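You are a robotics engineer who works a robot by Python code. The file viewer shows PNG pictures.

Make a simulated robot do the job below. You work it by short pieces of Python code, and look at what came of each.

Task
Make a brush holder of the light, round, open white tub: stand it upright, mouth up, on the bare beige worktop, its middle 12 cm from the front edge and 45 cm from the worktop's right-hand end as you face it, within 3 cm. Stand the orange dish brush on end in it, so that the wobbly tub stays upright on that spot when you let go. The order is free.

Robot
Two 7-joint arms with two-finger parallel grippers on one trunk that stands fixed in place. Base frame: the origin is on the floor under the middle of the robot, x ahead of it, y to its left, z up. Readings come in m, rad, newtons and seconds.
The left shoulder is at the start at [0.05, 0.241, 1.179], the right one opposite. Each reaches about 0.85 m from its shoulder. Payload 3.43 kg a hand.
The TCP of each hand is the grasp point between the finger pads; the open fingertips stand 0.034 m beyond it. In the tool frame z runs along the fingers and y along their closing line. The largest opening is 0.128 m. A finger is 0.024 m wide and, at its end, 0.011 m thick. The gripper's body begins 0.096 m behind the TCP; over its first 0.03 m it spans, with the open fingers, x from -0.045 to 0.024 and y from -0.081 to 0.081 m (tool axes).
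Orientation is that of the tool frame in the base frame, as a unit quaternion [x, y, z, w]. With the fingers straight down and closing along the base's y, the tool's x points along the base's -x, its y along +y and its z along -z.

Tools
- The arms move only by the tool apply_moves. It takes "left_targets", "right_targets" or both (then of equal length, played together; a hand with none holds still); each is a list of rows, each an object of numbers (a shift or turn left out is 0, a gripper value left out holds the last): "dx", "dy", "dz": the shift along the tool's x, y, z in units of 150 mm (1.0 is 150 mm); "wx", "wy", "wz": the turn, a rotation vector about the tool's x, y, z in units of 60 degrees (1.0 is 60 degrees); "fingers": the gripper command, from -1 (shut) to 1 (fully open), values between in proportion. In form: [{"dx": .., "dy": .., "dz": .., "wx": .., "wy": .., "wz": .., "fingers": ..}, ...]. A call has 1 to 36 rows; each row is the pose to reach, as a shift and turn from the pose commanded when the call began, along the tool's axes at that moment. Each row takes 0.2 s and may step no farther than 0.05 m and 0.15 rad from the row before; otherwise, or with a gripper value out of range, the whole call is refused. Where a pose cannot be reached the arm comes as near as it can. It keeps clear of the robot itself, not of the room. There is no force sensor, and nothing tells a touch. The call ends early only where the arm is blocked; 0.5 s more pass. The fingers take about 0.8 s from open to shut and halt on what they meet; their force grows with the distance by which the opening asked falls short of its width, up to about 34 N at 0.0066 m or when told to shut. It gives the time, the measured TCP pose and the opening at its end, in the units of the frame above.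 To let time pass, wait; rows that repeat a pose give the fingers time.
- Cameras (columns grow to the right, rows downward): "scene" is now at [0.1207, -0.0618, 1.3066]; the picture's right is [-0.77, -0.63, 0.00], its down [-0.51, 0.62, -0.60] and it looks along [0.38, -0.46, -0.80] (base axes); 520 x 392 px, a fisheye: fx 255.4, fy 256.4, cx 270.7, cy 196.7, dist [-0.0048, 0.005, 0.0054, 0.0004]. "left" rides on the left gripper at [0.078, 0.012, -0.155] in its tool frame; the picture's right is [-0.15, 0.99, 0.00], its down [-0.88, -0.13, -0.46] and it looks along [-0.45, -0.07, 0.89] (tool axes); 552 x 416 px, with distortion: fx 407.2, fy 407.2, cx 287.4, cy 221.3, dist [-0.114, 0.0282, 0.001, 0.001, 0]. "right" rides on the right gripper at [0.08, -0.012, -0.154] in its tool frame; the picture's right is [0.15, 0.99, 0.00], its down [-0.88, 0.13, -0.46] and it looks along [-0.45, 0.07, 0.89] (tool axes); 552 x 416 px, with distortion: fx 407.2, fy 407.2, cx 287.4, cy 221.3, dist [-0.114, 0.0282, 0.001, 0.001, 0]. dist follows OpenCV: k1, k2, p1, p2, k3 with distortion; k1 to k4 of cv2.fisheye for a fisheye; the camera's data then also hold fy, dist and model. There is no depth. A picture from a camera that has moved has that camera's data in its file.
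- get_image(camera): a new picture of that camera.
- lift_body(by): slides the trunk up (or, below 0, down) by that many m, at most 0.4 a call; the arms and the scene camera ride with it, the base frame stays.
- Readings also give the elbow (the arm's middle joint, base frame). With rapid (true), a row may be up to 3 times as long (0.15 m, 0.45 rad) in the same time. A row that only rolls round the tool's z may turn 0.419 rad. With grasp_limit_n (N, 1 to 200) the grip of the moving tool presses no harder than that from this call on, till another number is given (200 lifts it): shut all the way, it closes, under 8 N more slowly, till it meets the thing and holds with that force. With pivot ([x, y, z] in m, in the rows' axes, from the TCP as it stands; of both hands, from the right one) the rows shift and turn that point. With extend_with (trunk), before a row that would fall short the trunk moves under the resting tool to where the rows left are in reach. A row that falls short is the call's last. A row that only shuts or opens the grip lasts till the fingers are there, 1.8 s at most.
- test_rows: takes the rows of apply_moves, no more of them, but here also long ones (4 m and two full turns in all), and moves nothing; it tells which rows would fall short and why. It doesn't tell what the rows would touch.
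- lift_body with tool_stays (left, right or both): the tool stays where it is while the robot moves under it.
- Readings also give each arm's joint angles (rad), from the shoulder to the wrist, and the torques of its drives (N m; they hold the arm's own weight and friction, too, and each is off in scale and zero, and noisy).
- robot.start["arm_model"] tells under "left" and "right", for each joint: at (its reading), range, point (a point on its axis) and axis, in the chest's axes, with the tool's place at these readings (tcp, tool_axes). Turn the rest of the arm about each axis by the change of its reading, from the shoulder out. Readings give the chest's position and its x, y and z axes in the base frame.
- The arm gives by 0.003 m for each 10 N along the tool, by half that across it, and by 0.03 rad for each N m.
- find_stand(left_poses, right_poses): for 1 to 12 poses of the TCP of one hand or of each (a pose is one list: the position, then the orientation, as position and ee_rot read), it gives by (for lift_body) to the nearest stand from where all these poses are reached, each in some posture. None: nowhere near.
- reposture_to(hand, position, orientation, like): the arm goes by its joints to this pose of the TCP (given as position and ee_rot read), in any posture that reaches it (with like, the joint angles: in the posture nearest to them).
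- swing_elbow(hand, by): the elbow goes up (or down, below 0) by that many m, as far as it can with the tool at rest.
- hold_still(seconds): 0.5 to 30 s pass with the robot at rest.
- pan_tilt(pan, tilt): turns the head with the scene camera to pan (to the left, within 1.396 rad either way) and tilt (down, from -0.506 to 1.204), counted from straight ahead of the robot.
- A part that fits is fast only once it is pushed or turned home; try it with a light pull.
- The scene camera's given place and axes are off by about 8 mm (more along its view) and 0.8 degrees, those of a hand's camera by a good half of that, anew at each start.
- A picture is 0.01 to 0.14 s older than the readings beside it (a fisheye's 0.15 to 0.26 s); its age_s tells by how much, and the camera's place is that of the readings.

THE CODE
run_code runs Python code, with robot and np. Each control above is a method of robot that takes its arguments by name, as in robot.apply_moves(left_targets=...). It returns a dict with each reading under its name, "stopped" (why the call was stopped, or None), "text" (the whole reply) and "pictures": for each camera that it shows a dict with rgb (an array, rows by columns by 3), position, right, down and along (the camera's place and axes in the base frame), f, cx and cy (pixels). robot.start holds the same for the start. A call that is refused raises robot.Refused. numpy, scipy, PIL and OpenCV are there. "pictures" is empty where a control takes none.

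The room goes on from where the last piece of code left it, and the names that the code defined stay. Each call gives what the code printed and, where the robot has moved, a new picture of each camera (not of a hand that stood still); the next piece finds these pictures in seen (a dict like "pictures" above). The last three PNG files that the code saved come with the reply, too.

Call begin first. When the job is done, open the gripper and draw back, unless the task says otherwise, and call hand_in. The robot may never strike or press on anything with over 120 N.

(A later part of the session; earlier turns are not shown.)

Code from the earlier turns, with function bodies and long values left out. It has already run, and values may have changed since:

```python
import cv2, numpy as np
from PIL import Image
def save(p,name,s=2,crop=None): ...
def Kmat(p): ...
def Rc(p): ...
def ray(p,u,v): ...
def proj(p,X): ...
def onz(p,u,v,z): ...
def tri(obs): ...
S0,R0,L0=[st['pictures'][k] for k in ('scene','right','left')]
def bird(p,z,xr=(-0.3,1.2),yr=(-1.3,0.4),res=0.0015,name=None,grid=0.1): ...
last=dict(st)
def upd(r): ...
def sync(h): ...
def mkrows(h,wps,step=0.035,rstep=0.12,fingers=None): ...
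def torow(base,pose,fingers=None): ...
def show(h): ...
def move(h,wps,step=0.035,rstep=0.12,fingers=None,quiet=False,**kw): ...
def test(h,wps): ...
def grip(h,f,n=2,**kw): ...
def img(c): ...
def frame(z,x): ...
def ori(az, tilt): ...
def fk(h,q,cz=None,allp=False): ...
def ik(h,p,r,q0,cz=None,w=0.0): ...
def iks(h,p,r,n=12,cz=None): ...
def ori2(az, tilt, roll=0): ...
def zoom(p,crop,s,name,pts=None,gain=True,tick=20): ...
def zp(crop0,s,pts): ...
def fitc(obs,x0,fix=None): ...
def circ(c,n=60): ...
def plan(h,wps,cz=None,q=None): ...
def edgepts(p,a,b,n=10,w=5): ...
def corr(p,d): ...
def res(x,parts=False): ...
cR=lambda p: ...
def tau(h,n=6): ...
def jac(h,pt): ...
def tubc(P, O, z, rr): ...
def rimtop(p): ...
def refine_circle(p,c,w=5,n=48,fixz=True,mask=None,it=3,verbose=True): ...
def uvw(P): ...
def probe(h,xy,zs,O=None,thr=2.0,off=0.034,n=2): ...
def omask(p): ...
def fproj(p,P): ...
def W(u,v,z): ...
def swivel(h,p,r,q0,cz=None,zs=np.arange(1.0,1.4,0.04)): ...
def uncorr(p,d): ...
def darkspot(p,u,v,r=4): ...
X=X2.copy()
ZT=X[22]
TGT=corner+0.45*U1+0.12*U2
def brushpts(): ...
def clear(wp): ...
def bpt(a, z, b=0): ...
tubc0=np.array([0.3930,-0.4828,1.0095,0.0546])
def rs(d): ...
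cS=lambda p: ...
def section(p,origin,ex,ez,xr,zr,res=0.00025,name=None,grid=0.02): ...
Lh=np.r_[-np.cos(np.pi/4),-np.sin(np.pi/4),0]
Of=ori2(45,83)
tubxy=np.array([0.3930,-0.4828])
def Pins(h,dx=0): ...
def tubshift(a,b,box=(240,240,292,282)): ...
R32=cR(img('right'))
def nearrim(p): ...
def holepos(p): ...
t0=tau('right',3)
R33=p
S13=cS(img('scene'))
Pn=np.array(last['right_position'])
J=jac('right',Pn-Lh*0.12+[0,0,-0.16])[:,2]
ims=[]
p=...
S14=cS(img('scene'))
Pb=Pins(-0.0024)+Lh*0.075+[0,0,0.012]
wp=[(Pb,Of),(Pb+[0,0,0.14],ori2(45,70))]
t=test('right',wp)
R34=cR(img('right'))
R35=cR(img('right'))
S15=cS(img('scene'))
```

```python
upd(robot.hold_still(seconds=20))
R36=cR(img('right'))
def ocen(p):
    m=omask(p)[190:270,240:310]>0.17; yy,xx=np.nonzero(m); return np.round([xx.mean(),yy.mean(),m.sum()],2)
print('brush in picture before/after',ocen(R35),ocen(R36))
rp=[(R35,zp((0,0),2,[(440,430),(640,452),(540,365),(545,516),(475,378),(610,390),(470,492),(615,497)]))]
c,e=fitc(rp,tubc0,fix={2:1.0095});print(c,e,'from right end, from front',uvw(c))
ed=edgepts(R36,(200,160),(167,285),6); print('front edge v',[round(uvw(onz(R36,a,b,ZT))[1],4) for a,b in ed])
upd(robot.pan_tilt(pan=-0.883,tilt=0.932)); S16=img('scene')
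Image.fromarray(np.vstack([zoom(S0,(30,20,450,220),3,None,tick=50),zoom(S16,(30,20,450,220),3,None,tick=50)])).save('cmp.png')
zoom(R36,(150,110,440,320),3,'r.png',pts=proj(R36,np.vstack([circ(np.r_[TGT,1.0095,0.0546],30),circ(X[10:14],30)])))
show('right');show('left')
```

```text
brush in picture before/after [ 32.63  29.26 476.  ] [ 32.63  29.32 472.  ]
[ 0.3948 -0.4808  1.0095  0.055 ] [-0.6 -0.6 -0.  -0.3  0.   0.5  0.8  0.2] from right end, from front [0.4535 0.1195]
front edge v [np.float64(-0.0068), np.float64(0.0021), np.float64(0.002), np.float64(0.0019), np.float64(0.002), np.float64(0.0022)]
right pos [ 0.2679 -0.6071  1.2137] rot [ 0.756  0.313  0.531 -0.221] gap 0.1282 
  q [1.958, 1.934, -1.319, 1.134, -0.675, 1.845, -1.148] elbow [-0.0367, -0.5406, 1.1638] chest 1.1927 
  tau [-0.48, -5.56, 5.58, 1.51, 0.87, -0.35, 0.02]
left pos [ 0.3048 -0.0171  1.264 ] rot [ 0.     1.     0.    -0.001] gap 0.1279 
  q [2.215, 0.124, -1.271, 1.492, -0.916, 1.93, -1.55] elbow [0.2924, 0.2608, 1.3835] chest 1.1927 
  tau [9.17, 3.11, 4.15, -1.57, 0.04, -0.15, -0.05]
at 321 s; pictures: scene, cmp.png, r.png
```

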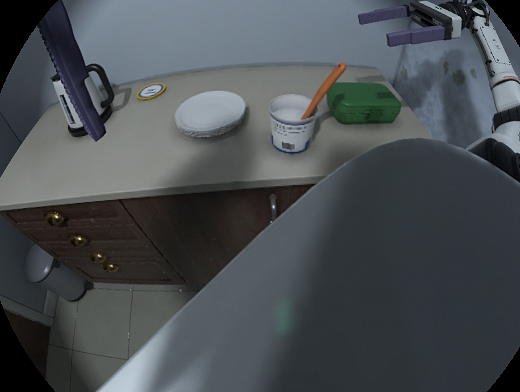

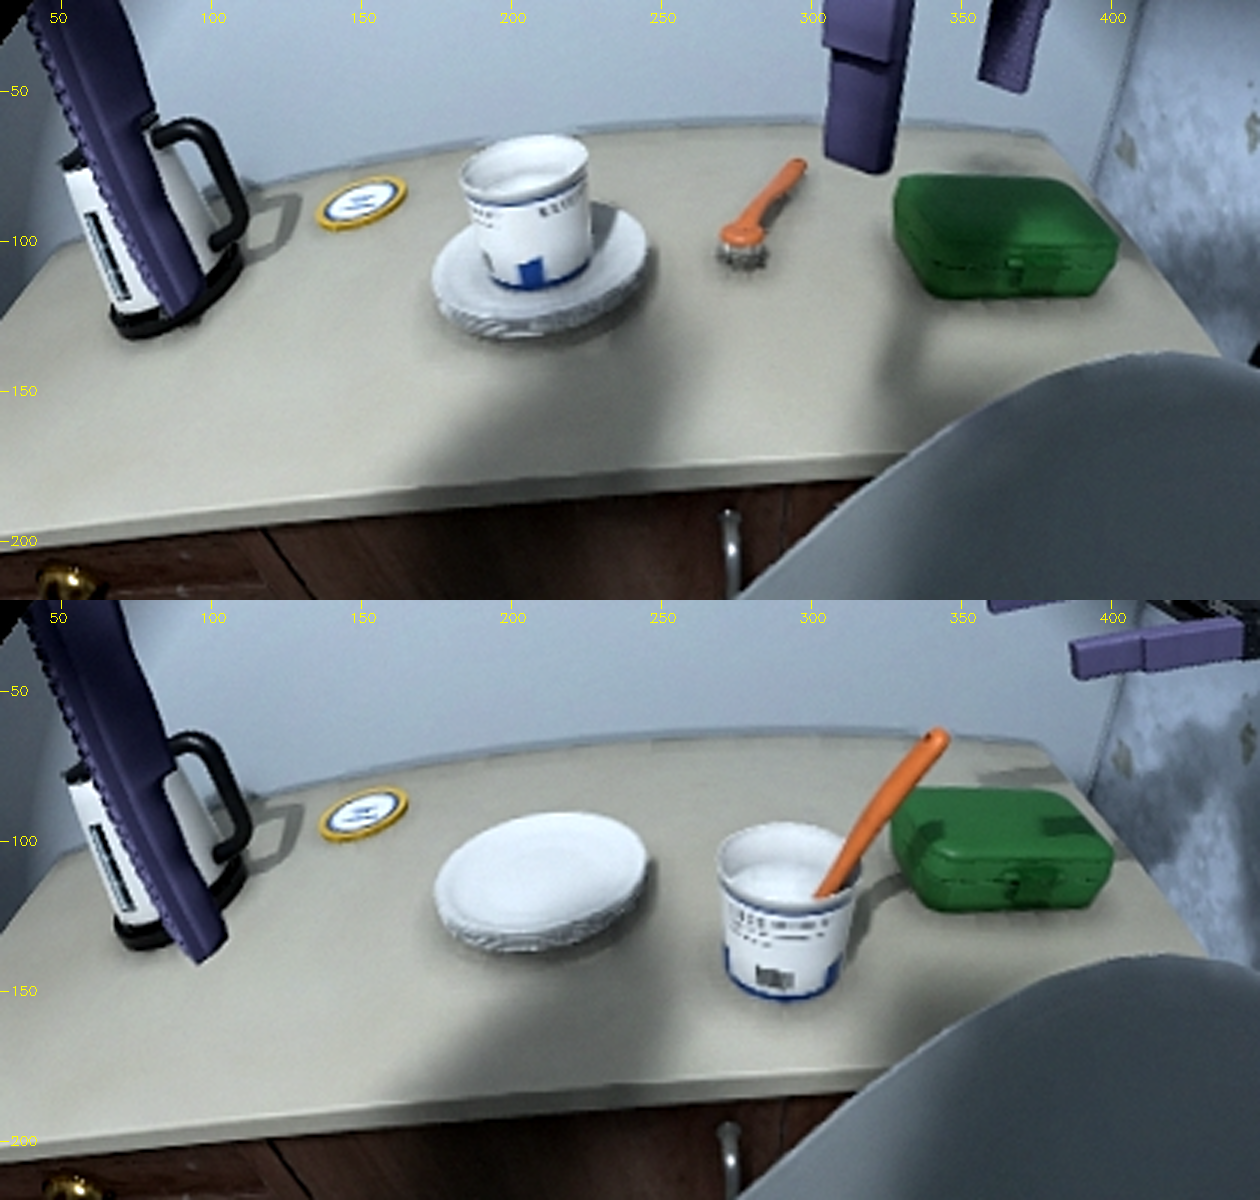

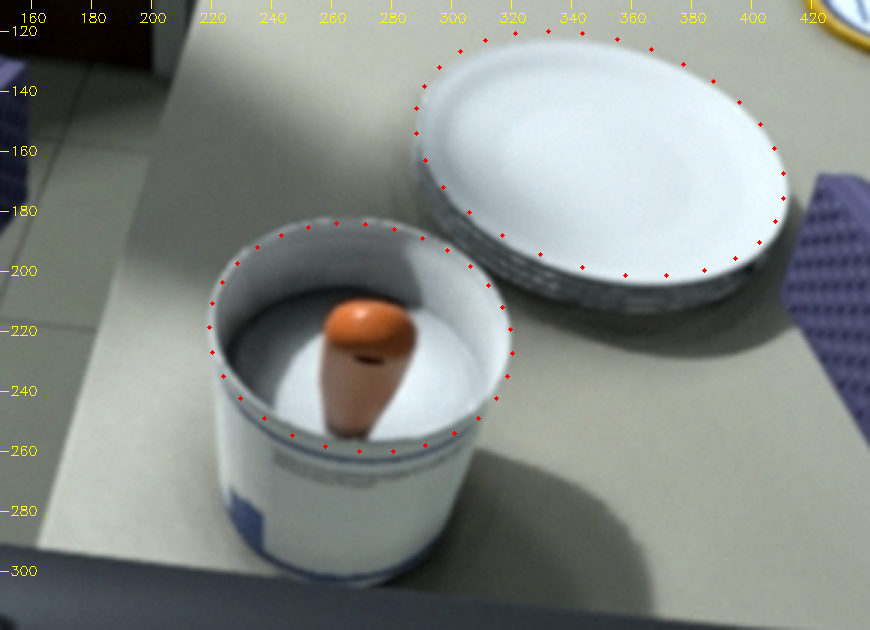

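Request:
hand_in()

```text
Handed in.
```

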